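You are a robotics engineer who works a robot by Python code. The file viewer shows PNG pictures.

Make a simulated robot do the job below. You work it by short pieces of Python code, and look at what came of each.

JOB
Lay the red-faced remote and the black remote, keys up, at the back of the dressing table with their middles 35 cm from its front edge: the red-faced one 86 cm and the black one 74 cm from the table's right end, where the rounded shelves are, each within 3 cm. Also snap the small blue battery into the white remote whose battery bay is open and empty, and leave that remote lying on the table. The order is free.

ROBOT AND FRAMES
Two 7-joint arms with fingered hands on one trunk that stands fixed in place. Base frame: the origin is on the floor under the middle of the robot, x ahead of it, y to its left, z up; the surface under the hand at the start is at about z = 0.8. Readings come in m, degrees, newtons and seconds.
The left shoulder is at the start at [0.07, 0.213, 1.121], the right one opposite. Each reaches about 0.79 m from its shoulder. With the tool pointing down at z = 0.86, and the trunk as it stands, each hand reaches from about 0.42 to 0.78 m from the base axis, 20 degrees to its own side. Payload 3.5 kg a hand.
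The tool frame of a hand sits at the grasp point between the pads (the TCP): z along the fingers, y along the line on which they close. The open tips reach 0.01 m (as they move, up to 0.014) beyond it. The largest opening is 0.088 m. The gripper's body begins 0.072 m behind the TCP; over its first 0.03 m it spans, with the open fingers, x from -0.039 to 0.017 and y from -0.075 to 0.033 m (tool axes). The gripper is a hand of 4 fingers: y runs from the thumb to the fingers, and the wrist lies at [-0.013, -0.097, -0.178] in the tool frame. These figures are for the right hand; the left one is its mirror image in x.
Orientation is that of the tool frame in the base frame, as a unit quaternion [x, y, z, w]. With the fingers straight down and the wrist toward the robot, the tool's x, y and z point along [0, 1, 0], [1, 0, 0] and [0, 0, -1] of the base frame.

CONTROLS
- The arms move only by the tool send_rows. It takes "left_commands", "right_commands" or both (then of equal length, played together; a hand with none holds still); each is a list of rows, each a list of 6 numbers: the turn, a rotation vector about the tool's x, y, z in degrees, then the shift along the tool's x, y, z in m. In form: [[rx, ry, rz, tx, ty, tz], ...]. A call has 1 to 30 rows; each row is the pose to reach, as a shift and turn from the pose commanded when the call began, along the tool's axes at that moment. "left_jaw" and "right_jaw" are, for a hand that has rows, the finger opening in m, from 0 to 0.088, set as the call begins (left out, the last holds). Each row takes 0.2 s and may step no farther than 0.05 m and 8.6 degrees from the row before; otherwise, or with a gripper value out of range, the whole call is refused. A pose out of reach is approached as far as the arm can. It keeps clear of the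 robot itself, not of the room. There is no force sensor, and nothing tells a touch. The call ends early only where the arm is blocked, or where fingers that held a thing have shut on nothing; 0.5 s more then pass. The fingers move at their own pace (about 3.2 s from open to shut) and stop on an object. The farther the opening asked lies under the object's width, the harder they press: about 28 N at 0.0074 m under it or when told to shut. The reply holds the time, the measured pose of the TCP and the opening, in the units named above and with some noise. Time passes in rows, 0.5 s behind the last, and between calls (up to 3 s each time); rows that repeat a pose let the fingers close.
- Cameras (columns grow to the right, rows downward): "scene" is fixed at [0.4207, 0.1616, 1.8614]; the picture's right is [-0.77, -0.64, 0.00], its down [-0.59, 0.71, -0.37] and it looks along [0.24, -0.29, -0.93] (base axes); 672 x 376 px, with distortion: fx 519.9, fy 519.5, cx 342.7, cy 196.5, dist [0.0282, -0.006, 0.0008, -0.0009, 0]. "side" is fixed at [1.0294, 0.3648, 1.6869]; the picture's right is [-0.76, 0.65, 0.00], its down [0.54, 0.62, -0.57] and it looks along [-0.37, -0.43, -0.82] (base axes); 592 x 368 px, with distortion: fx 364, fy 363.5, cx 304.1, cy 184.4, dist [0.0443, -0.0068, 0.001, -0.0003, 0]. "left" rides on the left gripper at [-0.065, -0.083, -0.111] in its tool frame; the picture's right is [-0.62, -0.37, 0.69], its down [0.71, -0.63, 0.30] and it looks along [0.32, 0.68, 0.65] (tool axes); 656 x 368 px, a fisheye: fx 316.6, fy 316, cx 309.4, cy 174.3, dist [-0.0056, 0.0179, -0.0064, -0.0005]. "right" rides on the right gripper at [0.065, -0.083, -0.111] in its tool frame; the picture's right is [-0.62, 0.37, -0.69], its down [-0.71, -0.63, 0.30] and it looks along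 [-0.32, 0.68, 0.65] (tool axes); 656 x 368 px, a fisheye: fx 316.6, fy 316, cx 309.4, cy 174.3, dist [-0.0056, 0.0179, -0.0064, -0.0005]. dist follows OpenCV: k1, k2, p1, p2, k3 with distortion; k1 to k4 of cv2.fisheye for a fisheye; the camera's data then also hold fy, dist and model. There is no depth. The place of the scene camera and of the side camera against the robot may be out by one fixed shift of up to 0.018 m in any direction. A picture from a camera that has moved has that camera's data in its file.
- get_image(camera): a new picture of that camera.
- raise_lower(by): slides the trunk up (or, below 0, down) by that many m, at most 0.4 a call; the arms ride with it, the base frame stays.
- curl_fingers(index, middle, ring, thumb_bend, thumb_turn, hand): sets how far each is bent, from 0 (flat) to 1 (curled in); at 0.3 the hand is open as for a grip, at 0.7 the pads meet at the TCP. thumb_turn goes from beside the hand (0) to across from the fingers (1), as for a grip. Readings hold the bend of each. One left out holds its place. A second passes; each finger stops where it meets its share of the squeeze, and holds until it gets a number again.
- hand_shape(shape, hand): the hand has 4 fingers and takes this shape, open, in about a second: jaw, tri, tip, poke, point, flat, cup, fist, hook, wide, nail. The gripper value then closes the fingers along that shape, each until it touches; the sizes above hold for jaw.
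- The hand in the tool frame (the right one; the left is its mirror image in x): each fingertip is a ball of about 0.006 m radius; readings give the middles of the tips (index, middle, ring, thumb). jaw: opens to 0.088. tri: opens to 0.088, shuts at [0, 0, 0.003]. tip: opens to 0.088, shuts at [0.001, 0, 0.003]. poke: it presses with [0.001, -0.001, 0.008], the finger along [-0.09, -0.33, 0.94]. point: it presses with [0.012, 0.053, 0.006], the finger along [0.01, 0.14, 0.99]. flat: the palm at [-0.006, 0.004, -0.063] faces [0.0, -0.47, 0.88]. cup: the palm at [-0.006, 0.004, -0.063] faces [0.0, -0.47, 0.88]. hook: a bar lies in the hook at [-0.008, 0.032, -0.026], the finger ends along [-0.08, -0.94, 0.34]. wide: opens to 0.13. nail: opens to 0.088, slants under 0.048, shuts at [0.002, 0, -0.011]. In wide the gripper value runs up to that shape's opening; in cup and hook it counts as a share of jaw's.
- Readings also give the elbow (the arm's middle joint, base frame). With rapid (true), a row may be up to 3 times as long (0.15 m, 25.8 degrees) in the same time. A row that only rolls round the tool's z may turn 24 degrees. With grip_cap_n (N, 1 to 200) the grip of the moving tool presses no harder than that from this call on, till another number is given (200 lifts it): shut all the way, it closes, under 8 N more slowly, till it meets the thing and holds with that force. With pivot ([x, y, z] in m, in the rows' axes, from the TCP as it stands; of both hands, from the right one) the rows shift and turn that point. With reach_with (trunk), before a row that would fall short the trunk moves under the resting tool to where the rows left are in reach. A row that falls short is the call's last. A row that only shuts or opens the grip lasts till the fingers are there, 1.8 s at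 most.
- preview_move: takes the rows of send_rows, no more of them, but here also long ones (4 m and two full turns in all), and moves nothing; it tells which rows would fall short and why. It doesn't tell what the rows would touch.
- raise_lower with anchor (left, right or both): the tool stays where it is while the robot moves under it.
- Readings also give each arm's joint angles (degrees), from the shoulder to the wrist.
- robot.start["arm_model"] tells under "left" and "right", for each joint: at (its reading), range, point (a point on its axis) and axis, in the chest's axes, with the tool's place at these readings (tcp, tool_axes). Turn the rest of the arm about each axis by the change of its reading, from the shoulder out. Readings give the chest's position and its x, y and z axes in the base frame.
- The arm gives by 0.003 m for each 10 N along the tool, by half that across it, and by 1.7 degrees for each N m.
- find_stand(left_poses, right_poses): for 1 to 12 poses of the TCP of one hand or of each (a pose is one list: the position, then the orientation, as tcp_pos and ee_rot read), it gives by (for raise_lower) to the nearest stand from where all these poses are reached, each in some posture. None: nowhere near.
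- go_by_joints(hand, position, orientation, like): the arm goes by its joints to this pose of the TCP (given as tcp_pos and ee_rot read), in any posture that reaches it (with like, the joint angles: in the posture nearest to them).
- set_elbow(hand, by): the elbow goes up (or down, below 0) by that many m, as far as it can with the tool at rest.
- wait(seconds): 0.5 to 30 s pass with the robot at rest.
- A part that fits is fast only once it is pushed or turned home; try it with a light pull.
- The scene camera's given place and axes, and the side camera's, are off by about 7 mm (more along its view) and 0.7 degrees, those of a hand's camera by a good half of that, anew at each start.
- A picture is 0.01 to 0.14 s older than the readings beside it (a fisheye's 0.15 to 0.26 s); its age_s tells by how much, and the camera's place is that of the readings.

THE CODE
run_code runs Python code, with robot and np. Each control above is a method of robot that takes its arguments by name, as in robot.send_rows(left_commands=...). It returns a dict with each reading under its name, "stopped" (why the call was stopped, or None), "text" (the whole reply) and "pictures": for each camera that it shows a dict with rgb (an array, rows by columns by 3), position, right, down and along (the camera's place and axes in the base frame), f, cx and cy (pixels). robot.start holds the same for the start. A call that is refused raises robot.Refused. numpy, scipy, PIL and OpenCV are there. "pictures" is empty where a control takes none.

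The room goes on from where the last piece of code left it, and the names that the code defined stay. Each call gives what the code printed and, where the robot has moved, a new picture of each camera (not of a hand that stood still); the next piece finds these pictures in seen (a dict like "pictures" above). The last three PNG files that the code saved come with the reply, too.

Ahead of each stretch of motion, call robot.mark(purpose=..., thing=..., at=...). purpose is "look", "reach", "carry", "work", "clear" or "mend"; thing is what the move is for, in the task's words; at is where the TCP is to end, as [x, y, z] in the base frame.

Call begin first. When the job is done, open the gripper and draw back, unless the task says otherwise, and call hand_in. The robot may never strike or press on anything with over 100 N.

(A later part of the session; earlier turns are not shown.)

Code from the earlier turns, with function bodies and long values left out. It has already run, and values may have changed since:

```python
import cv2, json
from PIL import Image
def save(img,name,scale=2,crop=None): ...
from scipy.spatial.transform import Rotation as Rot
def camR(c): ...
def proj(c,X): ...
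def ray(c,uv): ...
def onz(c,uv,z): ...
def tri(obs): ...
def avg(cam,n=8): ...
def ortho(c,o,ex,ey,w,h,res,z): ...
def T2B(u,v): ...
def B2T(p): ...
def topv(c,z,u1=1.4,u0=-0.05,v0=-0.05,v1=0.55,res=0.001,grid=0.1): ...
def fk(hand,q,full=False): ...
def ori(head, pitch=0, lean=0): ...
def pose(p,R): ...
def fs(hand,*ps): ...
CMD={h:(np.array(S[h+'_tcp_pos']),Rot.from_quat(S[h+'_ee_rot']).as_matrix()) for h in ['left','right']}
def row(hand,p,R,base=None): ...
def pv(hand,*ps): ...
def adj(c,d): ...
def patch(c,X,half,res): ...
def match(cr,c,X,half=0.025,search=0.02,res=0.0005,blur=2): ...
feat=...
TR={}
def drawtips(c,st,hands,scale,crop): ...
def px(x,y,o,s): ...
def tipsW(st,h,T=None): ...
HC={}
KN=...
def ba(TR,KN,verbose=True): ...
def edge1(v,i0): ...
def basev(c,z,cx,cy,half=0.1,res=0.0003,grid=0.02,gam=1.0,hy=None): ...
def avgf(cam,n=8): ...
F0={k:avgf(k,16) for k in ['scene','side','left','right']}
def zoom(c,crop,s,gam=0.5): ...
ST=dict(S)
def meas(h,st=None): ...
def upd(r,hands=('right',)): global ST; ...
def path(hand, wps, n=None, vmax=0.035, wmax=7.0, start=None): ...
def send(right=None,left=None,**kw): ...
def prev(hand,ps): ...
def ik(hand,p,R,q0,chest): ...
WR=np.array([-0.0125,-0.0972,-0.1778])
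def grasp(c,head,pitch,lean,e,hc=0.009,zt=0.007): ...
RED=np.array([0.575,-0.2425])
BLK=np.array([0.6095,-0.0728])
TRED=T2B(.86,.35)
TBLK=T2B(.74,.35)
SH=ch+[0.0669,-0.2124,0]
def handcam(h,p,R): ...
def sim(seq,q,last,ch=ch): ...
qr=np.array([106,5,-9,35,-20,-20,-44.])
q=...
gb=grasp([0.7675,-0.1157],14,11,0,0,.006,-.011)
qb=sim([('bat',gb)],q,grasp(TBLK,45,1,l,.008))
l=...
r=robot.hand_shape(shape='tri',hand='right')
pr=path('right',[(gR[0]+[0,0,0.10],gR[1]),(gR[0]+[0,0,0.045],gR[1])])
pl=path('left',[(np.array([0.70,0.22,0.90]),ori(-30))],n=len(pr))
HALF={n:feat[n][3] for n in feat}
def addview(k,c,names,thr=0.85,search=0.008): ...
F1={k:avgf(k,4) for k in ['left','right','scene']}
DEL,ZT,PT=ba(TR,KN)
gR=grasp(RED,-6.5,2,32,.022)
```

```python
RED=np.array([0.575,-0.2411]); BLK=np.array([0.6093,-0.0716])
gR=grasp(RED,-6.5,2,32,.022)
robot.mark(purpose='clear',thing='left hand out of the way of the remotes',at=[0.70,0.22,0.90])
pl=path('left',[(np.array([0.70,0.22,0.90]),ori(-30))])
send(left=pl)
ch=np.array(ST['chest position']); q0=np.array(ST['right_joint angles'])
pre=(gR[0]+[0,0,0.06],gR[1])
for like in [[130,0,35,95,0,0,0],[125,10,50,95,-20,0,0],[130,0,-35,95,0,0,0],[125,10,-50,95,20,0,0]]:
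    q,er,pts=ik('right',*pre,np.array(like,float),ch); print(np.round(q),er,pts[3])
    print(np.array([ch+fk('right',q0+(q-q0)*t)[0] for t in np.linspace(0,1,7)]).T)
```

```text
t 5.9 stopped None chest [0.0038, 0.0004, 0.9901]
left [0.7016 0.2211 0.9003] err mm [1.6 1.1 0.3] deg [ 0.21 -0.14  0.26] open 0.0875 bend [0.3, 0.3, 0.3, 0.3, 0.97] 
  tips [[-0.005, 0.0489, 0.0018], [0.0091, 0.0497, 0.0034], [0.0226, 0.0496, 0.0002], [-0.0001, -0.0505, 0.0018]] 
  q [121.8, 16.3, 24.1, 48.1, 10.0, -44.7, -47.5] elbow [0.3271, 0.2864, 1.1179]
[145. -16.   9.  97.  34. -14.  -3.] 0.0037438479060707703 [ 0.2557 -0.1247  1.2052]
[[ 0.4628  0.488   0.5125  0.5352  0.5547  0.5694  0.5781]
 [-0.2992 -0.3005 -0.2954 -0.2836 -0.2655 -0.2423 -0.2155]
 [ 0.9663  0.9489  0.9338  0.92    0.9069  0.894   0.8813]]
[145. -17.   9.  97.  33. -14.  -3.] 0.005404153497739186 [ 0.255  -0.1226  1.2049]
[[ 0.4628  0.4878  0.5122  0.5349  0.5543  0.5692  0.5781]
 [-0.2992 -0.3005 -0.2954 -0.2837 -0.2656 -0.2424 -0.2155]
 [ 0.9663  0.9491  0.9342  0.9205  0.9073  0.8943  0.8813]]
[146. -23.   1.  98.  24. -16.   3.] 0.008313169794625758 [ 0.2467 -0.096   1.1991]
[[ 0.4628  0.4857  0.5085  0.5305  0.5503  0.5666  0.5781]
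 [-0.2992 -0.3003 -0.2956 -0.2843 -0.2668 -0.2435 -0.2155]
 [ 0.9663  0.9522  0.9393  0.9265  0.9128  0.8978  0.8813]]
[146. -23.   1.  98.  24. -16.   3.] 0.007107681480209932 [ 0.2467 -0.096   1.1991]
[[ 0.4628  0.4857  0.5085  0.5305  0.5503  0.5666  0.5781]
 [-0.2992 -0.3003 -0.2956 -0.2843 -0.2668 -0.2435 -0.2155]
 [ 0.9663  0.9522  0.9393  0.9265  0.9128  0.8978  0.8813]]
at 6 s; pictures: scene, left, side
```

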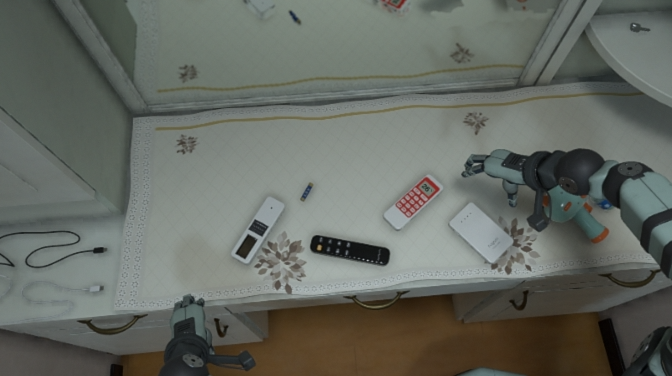

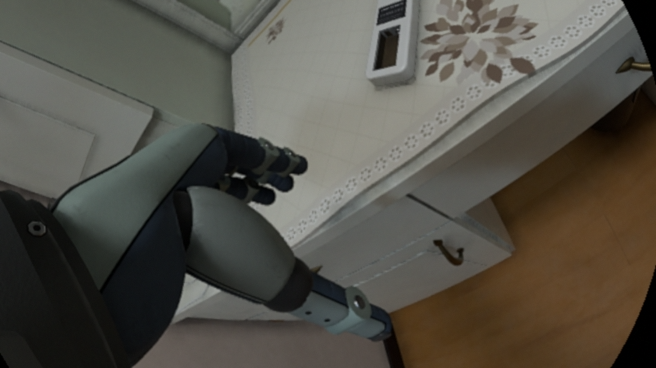

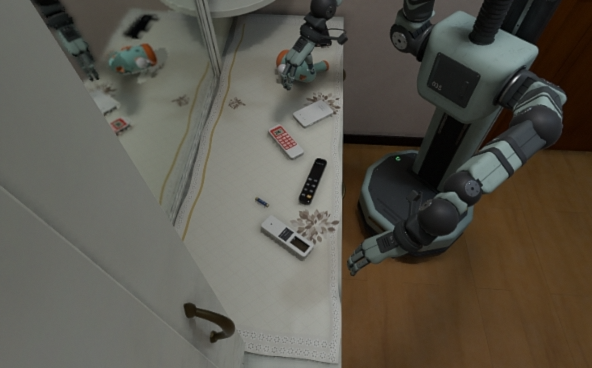

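```python
F2={'left':avgf('left',10)}
Image.fromarray(zoom(F2['left'],(355,5,425,95),11,0.55)).save('a.png')
addview('left',F2['left'],['fl1','fl2','fl3','fs1'])
DEL,ZT,PT=ba(TR,KN)
pr=path('right',[(gR[0]+[0,0,0.10],gR[1]),(gR[0]+[0,0,0.045],gR[1])]); prev('right',pr)
for q2 in [-10,0,10]:
    q=np.array([140,q2,30,97,40,-10,0.])
    for i in range(25):
        q[1]=q2; q,er,pts=ik('right',*pre,q,ch)
    print(np.round(q),er,pts[3])
    print(np.array([ch+fk('right',q0+(q-q0)*t)[0] for t in np.linspace(0,1,7)]).T)
for pt,l in [(30,0),(35,0),(30,-15),(35,-15)]:
    prev('right',[gb,grasp([0.771,0.057],11.5,pt,l,0,.03,-.011)])
```

```text
left fl1 0.21 (array([463. ,  11.6]), array([ 0.4, -0.3]))
left fl2 0.99 (array([499.7,  29.5]), array([ 0.2, -0.4]))
left fl3 0.99 (array([454.7,  70.3]), array([ 0.8, -1. ]))
left fs1 0.96 (array([275.8,  28.4]), array([-0., -1.]))
scene [-5.5697 -1.0641 15.0758] [-0.1274 -0.2056 -0.1739]
side [ 1.1171 12.8674  5.6379] [0.375  0.2116 0.2599]
left [ 0.5499  0.1819 -0.3466] [-0.0084 -0.2972  0.2482]
right [-4.1081 -1.3064  4.9153] [ 0.1749 -0.0476  0.2544]
z 0.8053667317367817 0.0008061545774823509 rms 0.4592844636056041
fl1 [0.716  0.0062 0.8054] [0.0009 0.0006 0.0009] [0.0, 0.1, 0.4, 0.2, 0.2]
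fl2 [0.6777 0.0301 0.8053] [0.0007 0.0006 0.0008] [0.1, 0.0, 0.4, 0.3, 0.1, 0.2]
fl3 [0.7119 0.0722 0.8055] [0.0008 0.0006 0.0008] [0.1, 0.1, 0.2, 0.3, 0.2]
fs1 [ 1.0505 -0.0324  0.8054] [0.0017 0.0011 0.001 ] [0.0, 0.3, 0.4]
fs2 [ 0.602  -0.4853  0.8053] [0.0013 0.0012 0.0009] [0.0, 0.1, 0.3]
fr2 [ 0.3922 -0.3488  0.8053] [0.0011 0.0009 0.0009] [0.1, 0.1, 0.3]
lab [0.7853 0.0118 0.8263] [0.001  0.0007 0.0011] [0.1, 0.1, 0.4, 0.3]
dot [ 0.7937 -0.0389  0.8258] [0.001  0.0008 0.0013] [0.1, 0.1, 0.1, 0.5]
bk1 [ 0.6527 -0.0486  0.8241] [0.0009 0.0006 0.0012] [0.1, 0.2, 0.3, 1.0, 1.1]
bk2 [ 0.6214 -0.0664  0.8246] [0.0008 0.0006 0.0012] [0.0, 0.1, 0.1, 0.6]
rd1 [ 0.5715 -0.2844  0.8232] [0.0009 0.0006 0.0012] [0.1, 0.1, 0.2, 0.2]
rd2 [ 0.5819 -0.2132  0.824 ] [0.0008 0.0006 0.0011] [0.1, 0.1, 0.2, 0.1, 0.1]
pb [ 0.4682 -0.2874  0.8209] [0.0009 0.0007 0.0016] [0.1, 0.1, 0.3, 0.2]
[array([-0.7,  0.4]), array([ 0.3, -0.6]), array([0.8, 0.2]), array([-2.9, -0.1]), array([0.5, 0.4]), array([ 0. , -0.4]), array([-0.3,  0. ]), array([-0.4, -0.3]), array([0.3, 0. ]), array([ 0.2, -0. ]), array([-0. ,  0.7]), array([-0.8,  0.7])]
8 rows: right hand would fall short: row 4 (row 4: the arm would meet the robot's body; short by 0.028 m and 6.0 degrees; another posture of the arm reaches the last pose; with reach_with the robot looks for a place from which the rows are in reach)
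[143. -10.  17.  96.  44. -11.  -8.] 1.0781605819048279e-06 [ 0.2659 -0.1525  1.2057]
[[ 0.4628  0.4907  0.5172  0.5408  0.5598  0.5726  0.5781]
 [-0.2992 -0.3004 -0.2946 -0.2818 -0.263  -0.2401 -0.2155]
 [ 0.9663  0.9452  0.9277  0.913   0.9005  0.8899  0.8813]]
[138.  -0.  30.  93.  59.  -5. -16.] 1.955826616281547e-05 [ 0.2848 -0.1966  1.1951]
[[ 0.4628  0.4965  0.5271  0.5525  0.5704  0.5791  0.5781]
 [-0.2992 -0.299  -0.2902 -0.2743 -0.254  -0.2331 -0.2155]
 [ 0.9663  0.9383  0.9162  0.8997  0.8886  0.8827  0.8813]]
[131.   9.  45.  90.  74.   5. -23.] 0.00012017154354831904 [ 0.3059 -0.2373  1.1693]
[[ 0.4628  0.5045  0.5405  0.5678  0.5838  0.5873  0.5781]
 [-0.2992 -0.2944 -0.2788 -0.2566 -0.2345 -0.2192 -0.2155]
 [ 0.9663  0.9297  0.9018  0.8837  0.8752  0.8753  0.8813]]
2 rows: every row is in reach
2 rows: every row is in reach
2 rows: every row is in reach
2 rows: every row is in reach
at 6 s; pictures: scene, side, a.png
```

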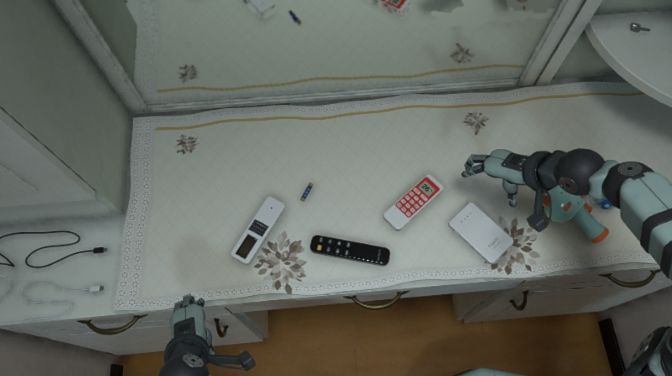

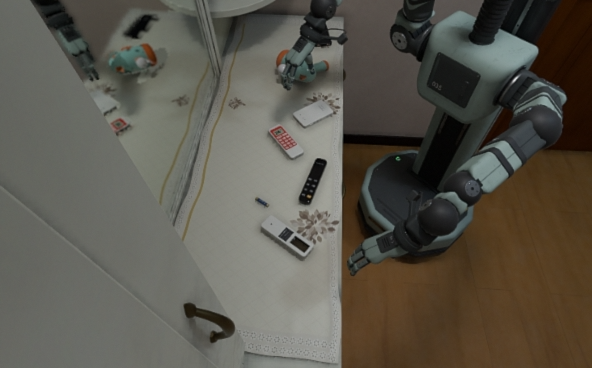

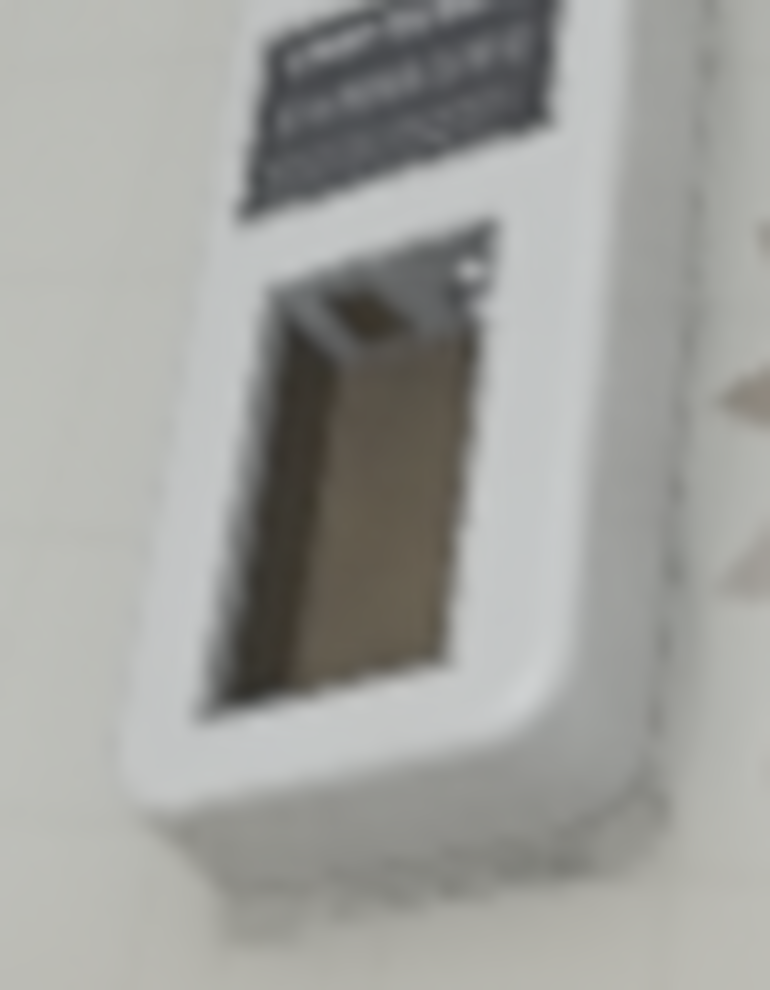

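```python
RED=np.array([0.5743,-0.2410]); BLK=np.array([0.6084,-0.0718])
gR=grasp(RED,-6.5,2,32,.022,hc=0.0105)
pre=(gR[0]+[0,0,0.055],gR[1])
robot.mark(purpose='reach',thing='red-faced remote',at=list(map(float,gR[0])))
pp=pose(*pre)
r=robot.go_by_joints(hand='right',position=pp[:3],orientation=pp[3:],like=[139,-2,27,94,56,-6,-14])
CMD['right']=pre; upd(r); print(r['text'][:200])
```

```text
t 8.8 stopped None chest [0.0048, 0.0, 0.991]
right [ 0.5784 -0.2163  0.8768] err mm [ 1.4 -0.9  0. ] deg [ 0.12 -0.14 -0.06] open 0.0864 bend [0.31, 0.3, 0.95, 0.3, 0.97] 
  tips [[0.0068, 0.0485, 0.0025], [-0.0069, 0.0498, 0.0032], [-0.0219, -0.0064, -0.0463], [0.0003, -0.0501, 0.0008]] 
  q [140.2, -2.8, 26.3, 95.4, 55.1, -6.0, -12.5] elbow [0.2772, -0.1857, 1.1984]
time: 8.8
left_tcp_pos: [0.702, 0.2213, 0.9004]
left_ee_rot: [0.865, 0.502, 0.002, -0.001]
left_opening: 0.0875
left_shape: jaw
left_bend: [0.3, 0.3, 0.3, 0.3, 0.97]
left_fingertips: [[-0.005, 0.0489,
at 9 s; pictures: scene, right, side
```

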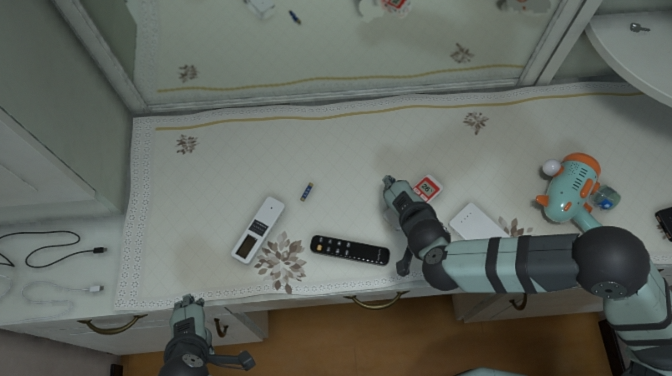

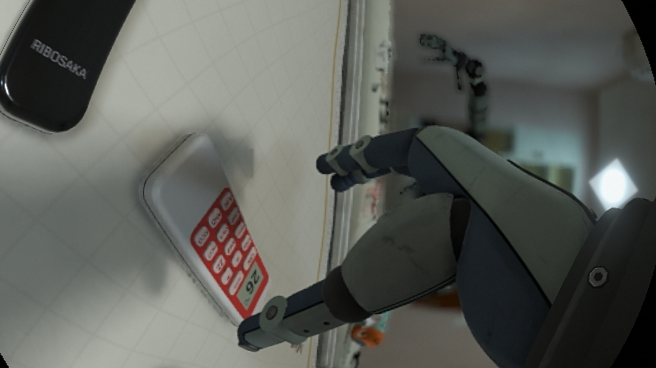

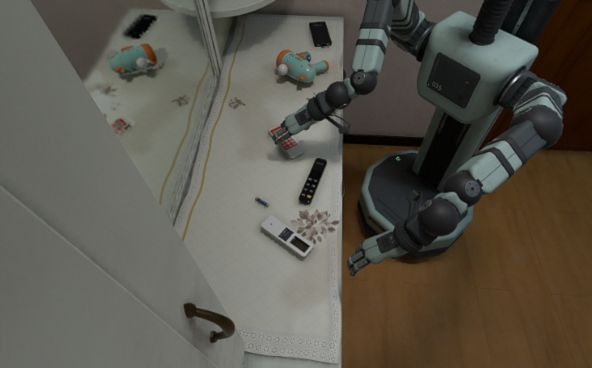

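```python
def box(c,head,L,Wd,z0,z1):
    a=np.radians(head); ex=np.array([np.cos(a),np.sin(a)]); ey=np.array([-ex[1],ex[0]]); out=[]
    cs=[np.array(c[:2])+sx*L/2*ex+sy*Wd/2*ey for sx,sy in [(1,1),(1,-1),(-1,-1),(-1,1),(1,1)]]
    for z in (z0,z1): out.append(np.vstack([np.linspace(np.r_[cs[i],z],np.r_[cs[i+1],z],20) for i in range(4)]))
    return out
def ball(c,X,r=0.006):
    d=X-c['position']; d=d/np.linalg.norm(d); e1=np.cross(d,[0,0,1.]); e1/=np.linalg.norm(e1); e2=np.cross(d,e1); an=np.linspace(0,2*np.pi,24)[:,None]
    return X+r*(np.cos(an)*e1+np.sin(an)*e2)
def over(c,lines,crop=None,s=2.5,gam=0.7,col=(0,255,0)):
    crop=crop or (0,0,c['rgb'].shape[1],c['rgb'].shape[0]); im=zoom(c,crop,s,gam)
    for l in lines:
        uv=(proj(c,l)-crop[:2]+.5)*s-.5; cv2.polylines(im,[np.round(uv*16).astype(np.int32)],False,col,1,cv2.LINE_AA,4)
    return im
def now(k,n=3): return adj(avgf(k,n),DEL[k])
F3=avgf('right',3); c=adj(F3,DEL['right'])
Image.fromarray(over(c,box(RED,83.5,.142,.048,ZT,ZT+.018)+box(BLK,28.6,.163,.04,ZT,ZT+.018)+[ball(c,t) for t in tipsW(ST,'right')],(0,0,400,368),3.5)).save('a.png')
Image.fromarray(np.hstack([basev(adj(F0['scene'],DEL['scene']),0.8232,0.58,-0.24),basev(c,0.8232,0.58,-0.24)])).save('b.png')
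prev('right',path('right',[gR]))
```

```text
3 rows: every row is in reach
at 9 s; pictures: scene, side, a.png, b.png
```

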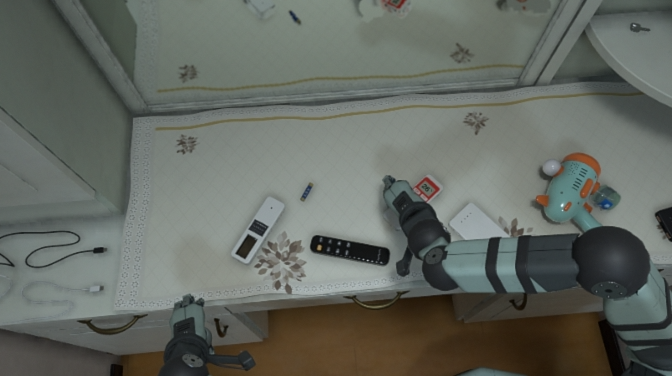

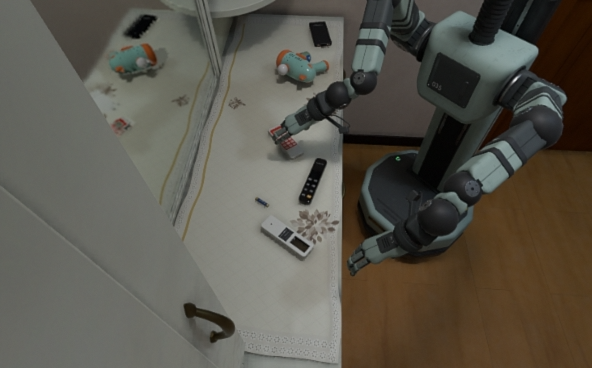

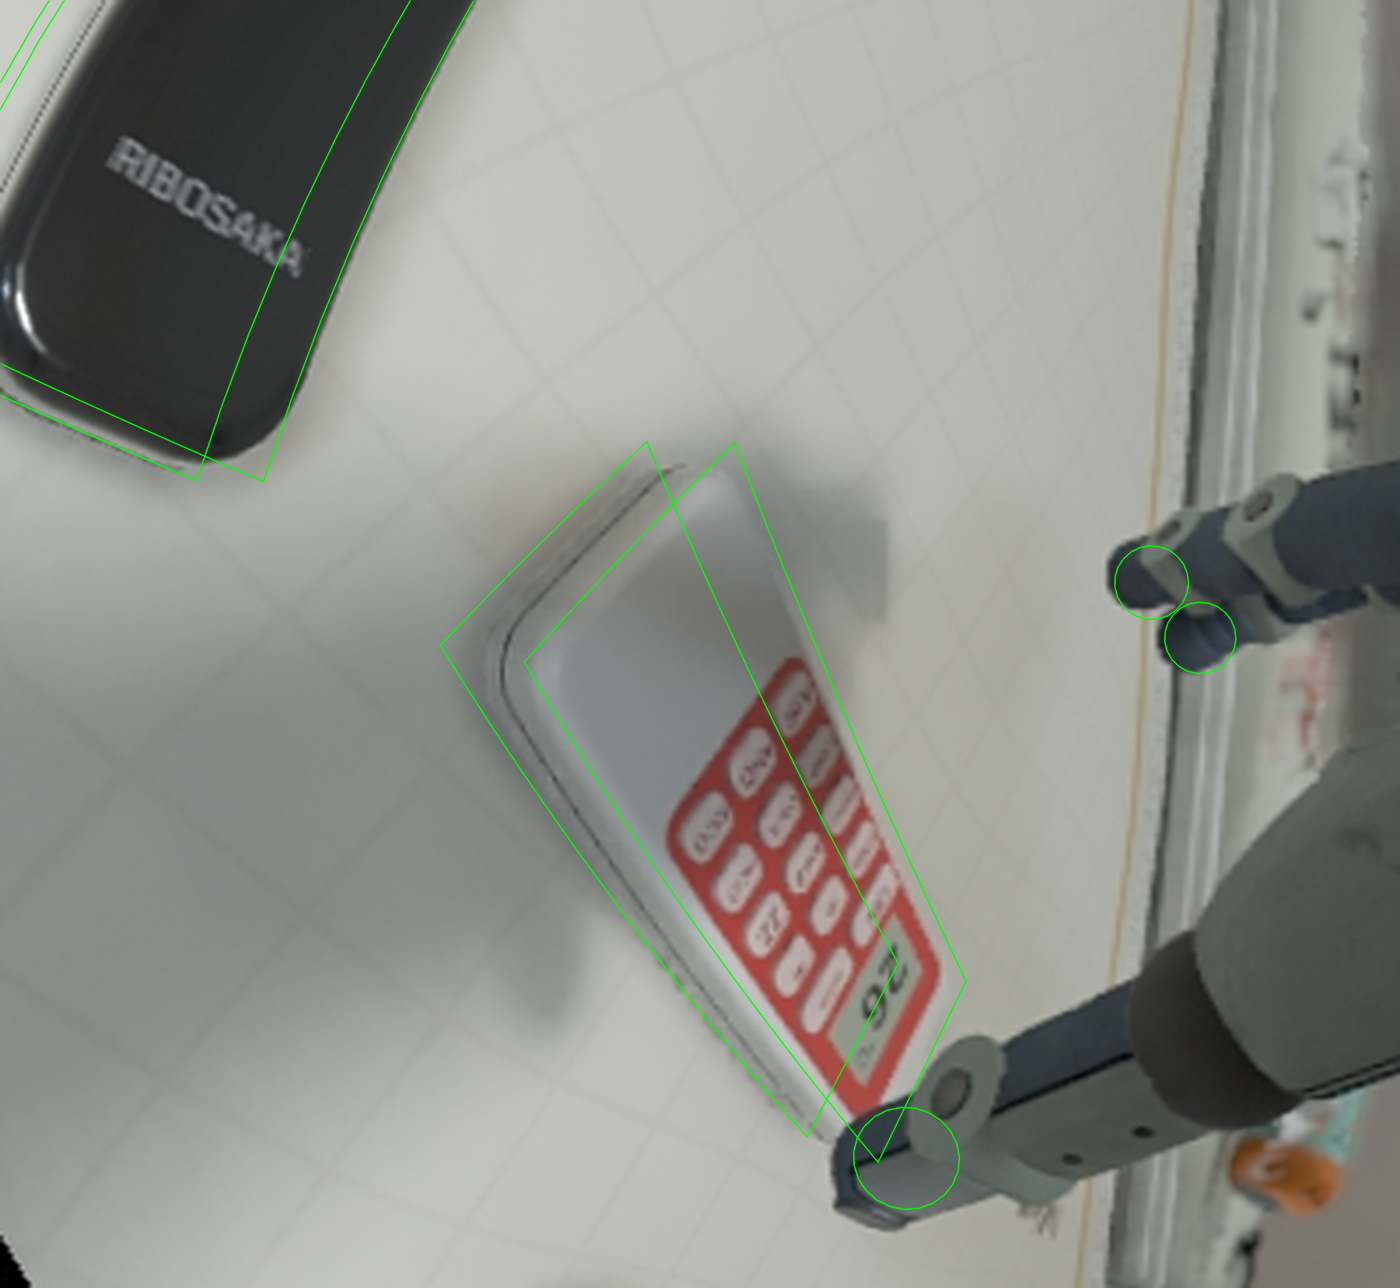

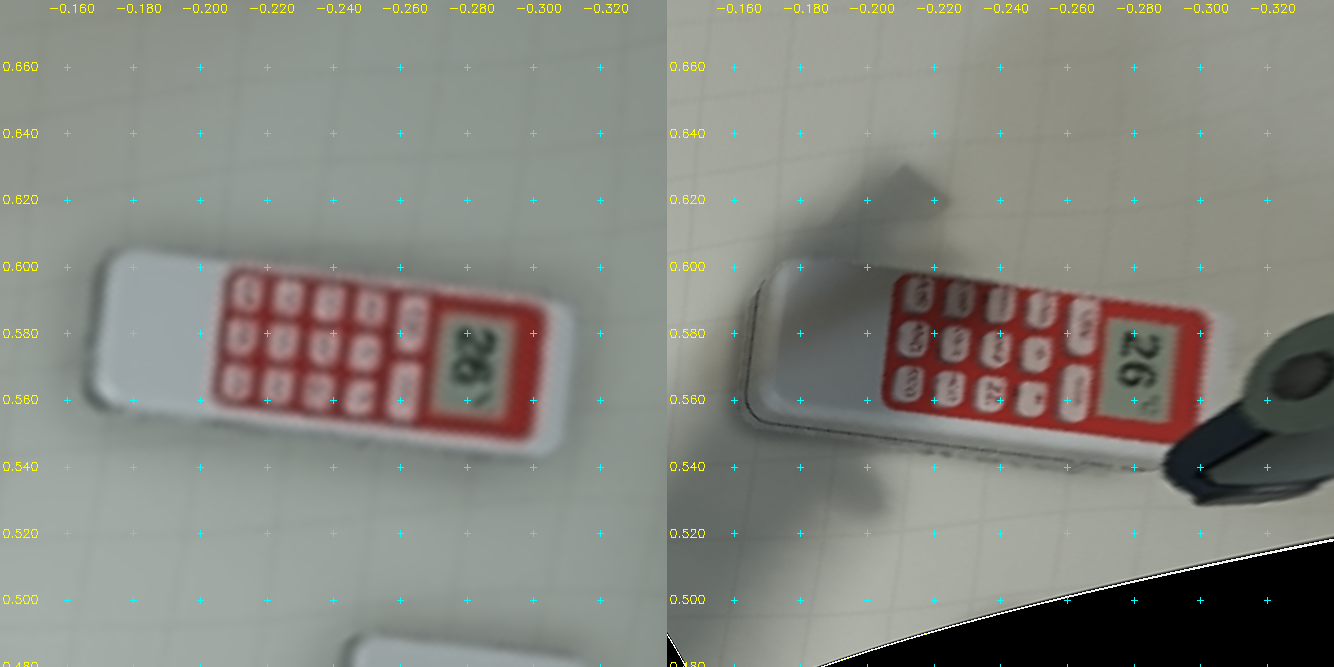

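```python
RED=np.array([0.5735,-0.2412])
gR=grasp(RED,-6.5,2,32,.022,hc=0.0095)
send(right=path('right',[gR],n=5),right_jaw=0.064)
send(right=[gR],right_jaw=0.036,grip_cap_n=16)
print(tipsW(ST,'right'))
c=now('right'); Image.fromarray(over(c,[ball(c,t) for t in tipsW(ST,'right')],(100,50,450,368),3.5)).save('a.png')
```

```text
t 10.2 stopped None chest [0.0048, 0.0001, 0.991]
right [ 0.5761 -0.2155  0.8214] err mm [-0.1  0.1  0.6] deg [ 0.12 -0.14 -0.06] open 0.0632 bend [0.42, 0.42, 0.95, 0.4, 0.99] 
  tips [[0.0059, 0.0363, 0.0031], [-0.006, 0.0373, 0.0026], [-0.0219, -0.0064, -0.0463], [0.0001, -0.0371, 0.0036]] 
  q [133.5, -3.9, 24.9, 96.5, 54.0, 0.1, -7.4] elbow [0.3005, -0.1813, 1.1746]
t 11.5 stopped None chest [0.0046, 0.0002, 0.991]
right [ 0.5768 -0.2157  0.8221] err mm [ 0.6 -0.1  1.3] deg [-0.14 -0.23 -0.12] open 0.0426 bend [0.49, 0.51, 0.98, 0.52, 1.0] 
  tips [[0.008, 0.0287, 0.0036], [-0.0081, 0.0271, 0.0032], [-0.0203, -0.0056, -0.0498], [0.0004, -0.0278, 0.0016]] 
  q [133.5, -3.9, 24.9, 96.4, 54.1, 0.1, -7.4] elbow [0.3005, -0.1813, 1.1746]
[[ 0.6061 -0.2142  0.8159]
 [ 0.6027 -0.2273  0.8248]
 [ 0.5703 -0.2056  0.8748]
 [ 0.5492 -0.213   0.8194]]
at 11 s; pictures: scene, right, side, a.png
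```

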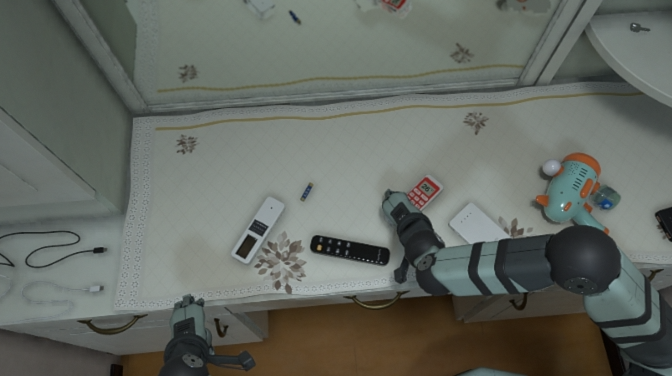

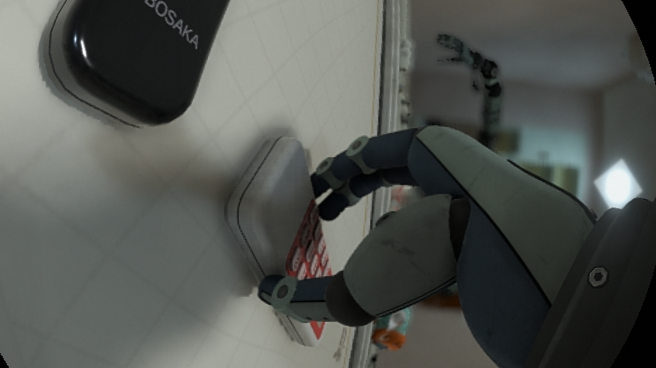

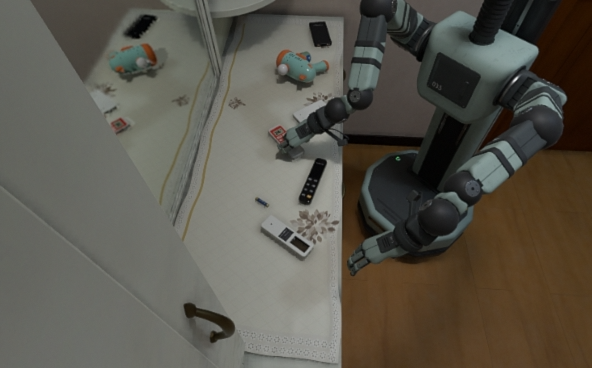

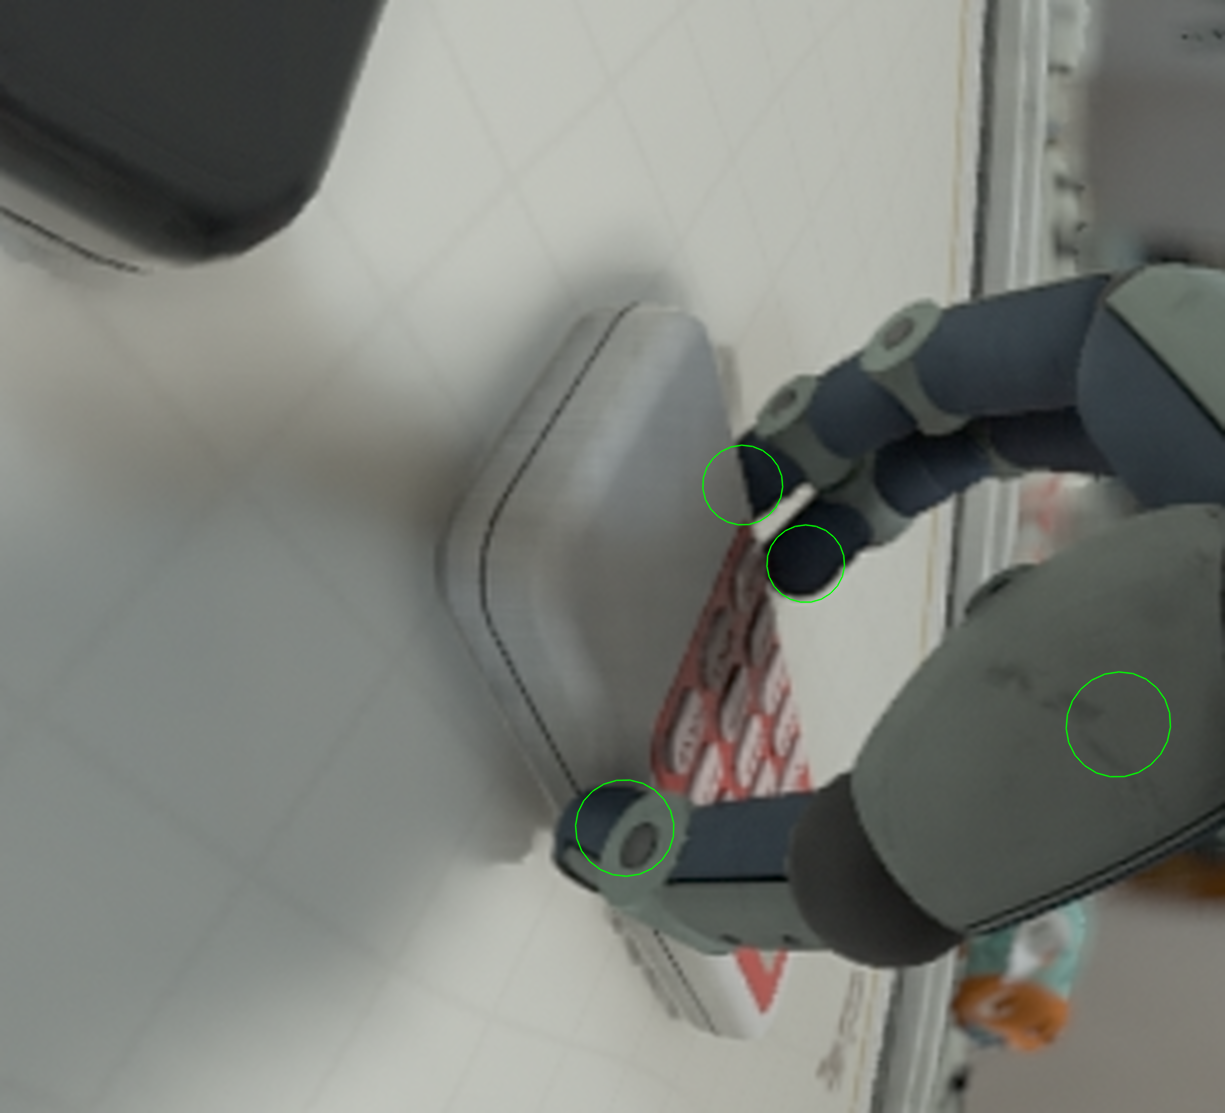

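```python
gR=grasp(RED,-6.5,1.5,31,.021,hc=0.0085,zt=0.003)
print(gR[0],CMD['right'][0])
robot.mark(purpose='mend',thing='red-faced remote',at=list(map(float,gR[0])))
send(right=[CMD['right']]*2+path('right',[gR],n=2),right_jaw=0.055)
print(tipsW(ST,'right'))
send(right=[gR],right_jaw=0.036,grip_cap_n=16)
print(tipsW(ST,'right'))
c=now('right'); Image.fromarray(over(c,[ball(c,t) for t in tipsW(ST,'right')]+box(RED,83.5,.142,.048,ZT,ZT+.017),(100,50,450,368),3.5)).save('a.png')
```

```text
[ 0.576  -0.2188  0.8164] [ 0.5762 -0.2156  0.8208]
t 13.4 stopped None chest [0.0049, -0.0001, 0.991]
right [ 0.5762 -0.2175  0.818 ] err mm [0.2 1.3 1.6] deg [-0.14 -0.16 -0.11] open 0.0557 bend [0.44, 0.45, 0.95, 0.45, 0.99] 
  tips [[0.0076, 0.0333, 0.003], [-0.0087, 0.0338, 0.0034], [-0.0219, -0.0063, -0.0469], [-0.0003, -0.0343, 0.0025]] 
  q [133.3, -2.9, 24.7, 96.7, 53.2, 0.4, -7.6] elbow [0.3018, -0.1851, 1.1714]
[[ 0.61   -0.2164  0.8125]
 [ 0.6087 -0.2305  0.8206]
 [ 0.5691 -0.2111  0.8693]
 [ 0.542  -0.2151  0.815 ]]
t 14.7 stopped None chest [0.0048, -0.0001, 0.991]
right [ 0.5761 -0.2174  0.818 ] err mm [0.1 1.4 1.6] deg [-0.07 -0.2   0.07] open 0.0425 bend [0.5, 0.5, 0.99, 0.52, 1.0] 
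  tips [[0.0066, 0.0281, 0.003], [-0.0064, 0.0279, 0.0027], [-0.0213, -0.0065, -0.0511], [0.0005, -0.0288, 0.0027]] 
  q [133.3, -2.9, 24.7, 96.7, 53.2, 0.4, -7.6] elbow [0.3018, -0.1851, 1.1714]
[[ 0.6046 -0.2165  0.8129]
 [ 0.603  -0.2274  0.8198]
 [ 0.5689 -0.2084  0.8725]
 [ 0.5475 -0.2151  0.8146]]
at 15 s; pictures: scene, right, side, a.png
```

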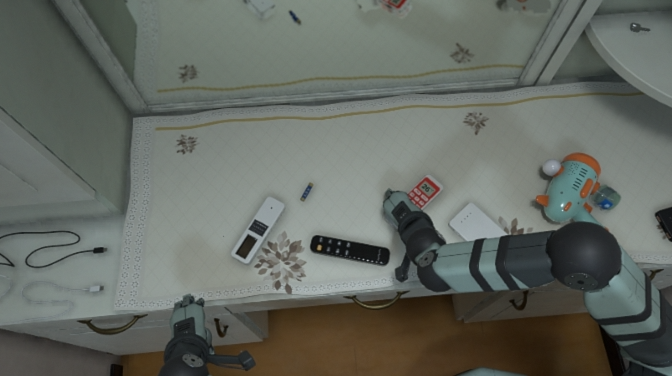

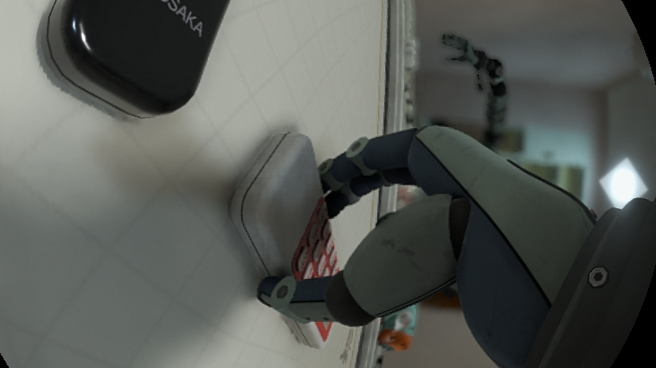

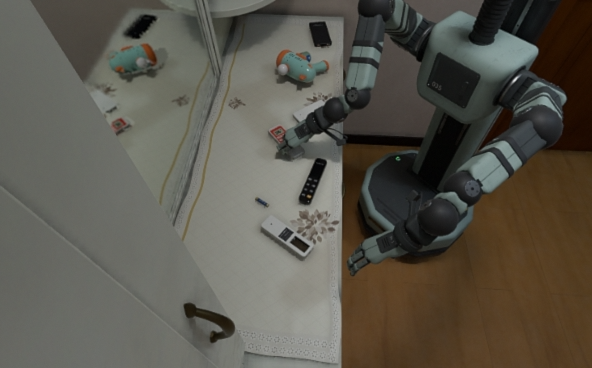

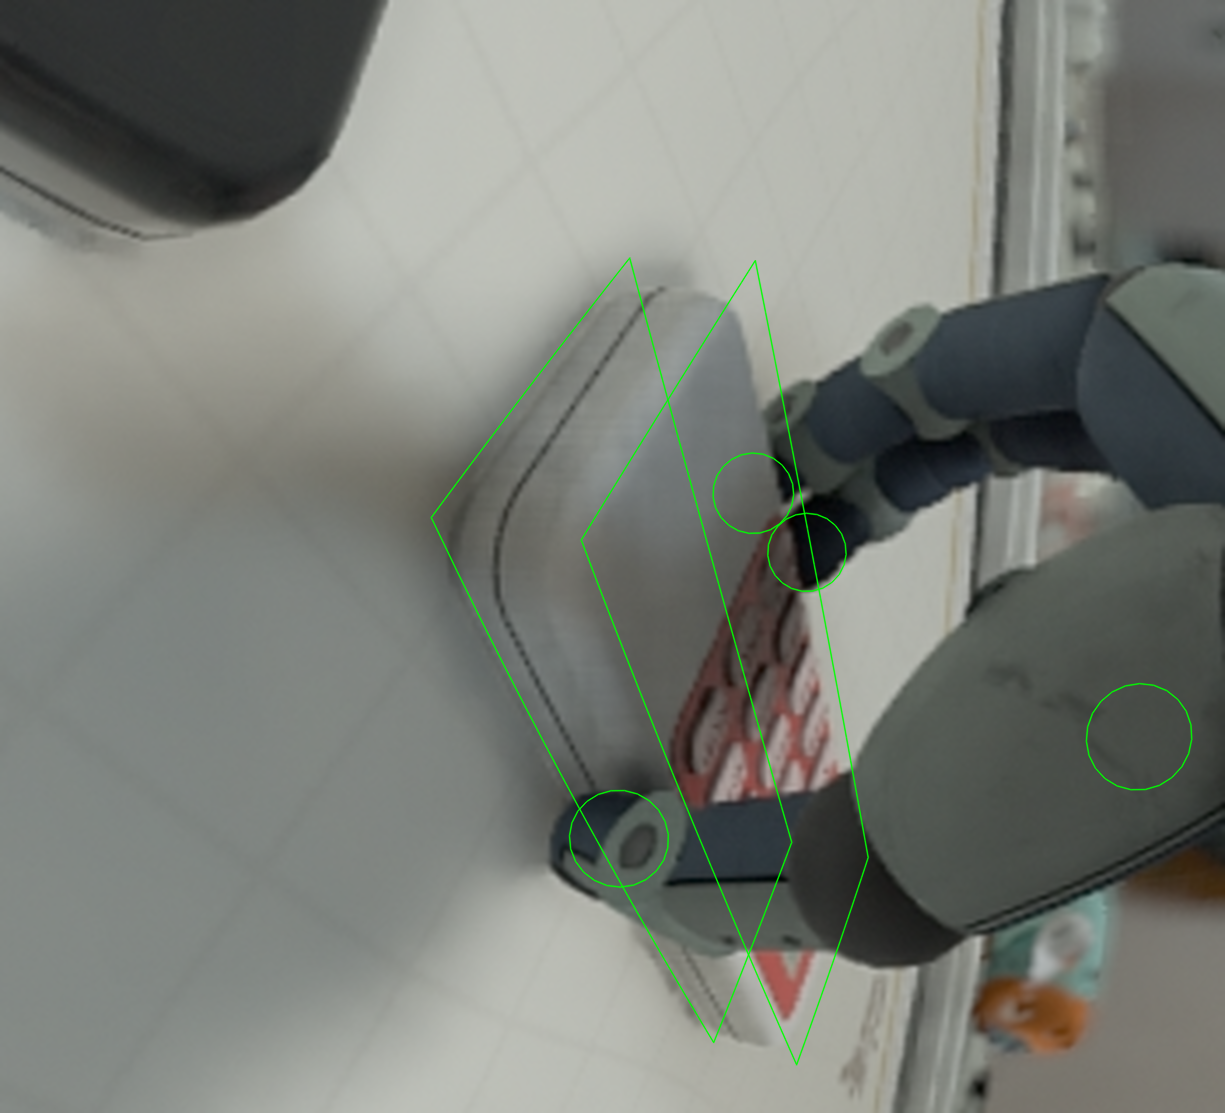

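```python
def moved(g,c0,c1,dth,dz=0):
    Rz=Rot.from_euler('z',dth,degrees=True).as_matrix()
    return np.r_[c1[:2],0]+Rz@(g[0]-np.r_[c0[:2],0])+[0,0,dz],Rz@g[1]
def up(g,dz): return (g[0]+[0,0,dz],g[1])
gRm=meas('right')
tR=moved(gRm,RED,TRED,51.5)
print(tR[0],np.linalg.norm(tR[0]+tR[1]@WR-SH))
ps=path('right',[up(gR,0.035),up(tR,0.04),up(tR,0.015)],vmax=0.028); prev('right',ps+[tR])
if 'every row' in pv('right',*(ps+[tR]))['text']:
    robot.mark(purpose='carry',thing='red-faced remote',at=list(map(float,tR[0])))
    send(right=ps)
    c=now('right'); Image.fromarray(over(c,[ball(c,t) for t in tipsW(ST,'right')]+box(TRED,135,.142,.048,ZT+.015,ZT+.032),(100,50,450,368),3.5)).save('a.png')
```

```text
[ 0.7764 -0.2496  0.818 ] 0.5793866222728842
12 rows: every row is in reach
t 18.1 stopped None chest [0.0045, 0.0003, 0.9907]
right [ 0.7771 -0.2487  0.8334] err mm [0.7 0.9 0.4] deg [-0.23 -0.05  0.28] open 0.0422 bend [0.5, 0.5, 1.0, 0.53, 1.0] 
  tips [[0.0066, 0.0281, 0.003], [-0.0064, 0.0279, 0.0027], [-0.0213, -0.0034, -0.0551], [0.0005, -0.0288, 0.0027]] 
  q [108.7, 10.3, 14.2, 38.1, -1.0, -25.2, -67.0] elbow [0.3533, -0.2607, 1.0574]
at 18 s; pictures: scene, right, side, a.png
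```

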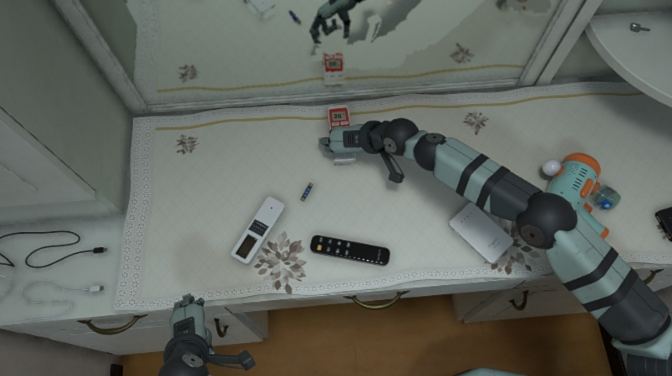

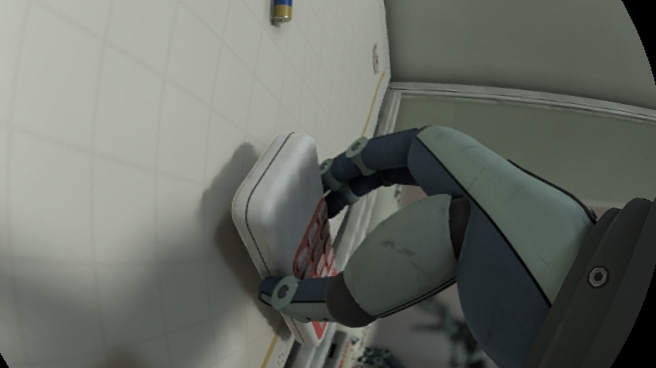

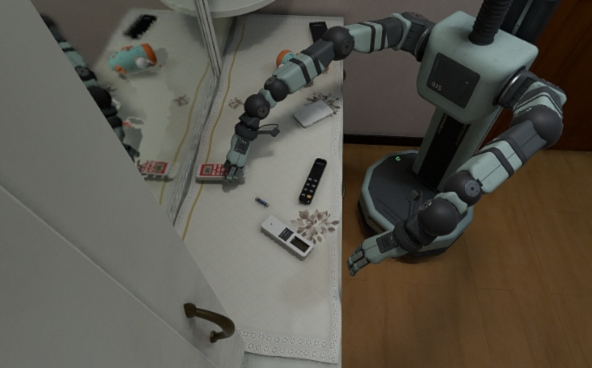

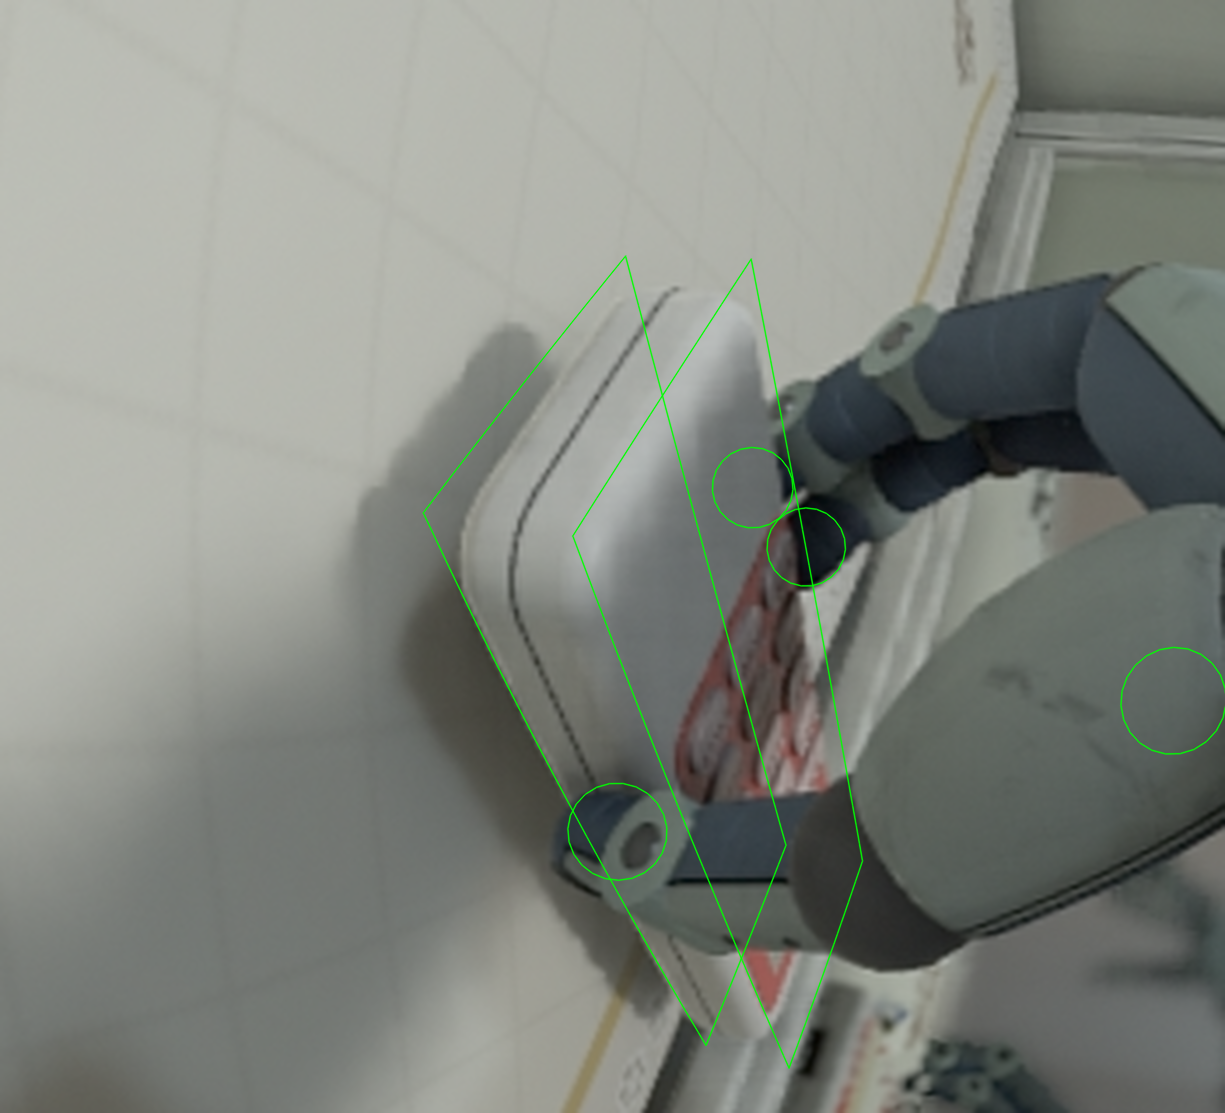

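```python
cb=now('right',6); Image.fromarray(zoom(cb,(255,0,315,45),14,0.7)).save('b.png'); print(proj(cb,[0.772,-0.137,ZT+.0052]))
send(right=path('right',[up(tR,-0.0003)],n=3))
robot.mark(purpose='clear',thing='red-faced remote',at=list(map(float,tR[0]+[0,0,.04])))
send(right=[CMD['right']],right_jaw=0.064)
gB=grasp(BLK,118.6,0,16,.004,hc=0.009,zt=0.003)
tB=moved(gB,BLK,TBLK,45-118.6)
print(np.linalg.norm(tB[0]+tB[1]@WR-SH))
ps=path('right',[up(tR,0.045),(tR[0]+[-0.04,0.035,0.065],ori(60,0,28)),up(gB,0.075),up(gB,0.05)]); prev('right',ps+[gB,tB])
if 'every row' in pv('right',*ps)['text']:
    robot.mark(purpose='reach',thing='black remote',at=list(map(float,gB[0])))
    send(right=ps)
    F4=avgf('right',6); c=adj(F4,DEL['right']); Image.fromarray(over(c,[ball(c,t) for t in tipsW(ST,'right')]+box(BLK,28.6,.163,.04,ZT,ZT+.018),(0,0,450,368),3.2)).save('a.png')
```

```text
[288.874   18.4623]
t 19.1 stopped None chest [0.0045, 0.0002, 0.9907]
right [ 0.7771 -0.2507  0.8188] err mm [ 0.7 -1.1  1.1] deg [-0.03 -0.01  0.09] open 0.0422 bend [0.5, 0.5, 1.0, 0.53, 1.0] 
  tips [[0.0066, 0.0281, 0.003], [-0.0064, 0.0279, 0.0027], [-0.0213, -0.0034, -0.0551], [0.0005, -0.0288, 0.0027]] 
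  q [107.2, 10.4, 14.1, 38.2, -1.5, -23.9, -67.0] elbow [0.3581, -0.2562, 1.0513]
t 20.4 stopped None chest [0.0044, 0.0003, 0.9907]
right [ 0.777  -0.2507  0.8192] err mm [ 0.6 -1.1  1.5] deg [-0.11  0.17  0.2 ] open 0.0652 bend [0.41, 0.41, 0.96, 0.41, 0.99] 
  tips [[0.0078, 0.0378, 0.0034], [-0.0072, 0.0382, 0.0045], [-0.0212, -0.0057, -0.0476], [0.0003, -0.0391, 0.002]] 
  q [107.2, 10.4, 14.1, 38.2, -1.5, -23.9, -66.9] elbow [0.3581, -0.2562, 1.0513]
0.5681784463197992
18 rows: every row is in reach
t 24.1 stopped None chest [0.0043, 0.0004, 0.9907]
right [ 0.6027 -0.0746  0.8672] err mm [-1.5 -0.5 -0.1] deg [-0.11 -0.16 -0.1 ] open 0.0653 bend [0.41, 0.41, 0.95, 0.4, 0.99] 
  tips [[0.0078, 0.0378, 0.0034], [-0.0072, 0.0382, 0.0045], [-0.0207, -0.0055, -0.0471], [0.0003, -0.0391, 0.002]] 
  q [116.2, 11.4, 25.1, 51.5, -34.6, -68.1, -89.1] elbow [0.3424, -0.259, 1.0957]
at 24 s; pictures: scene, right, side, b.png, a.png
```

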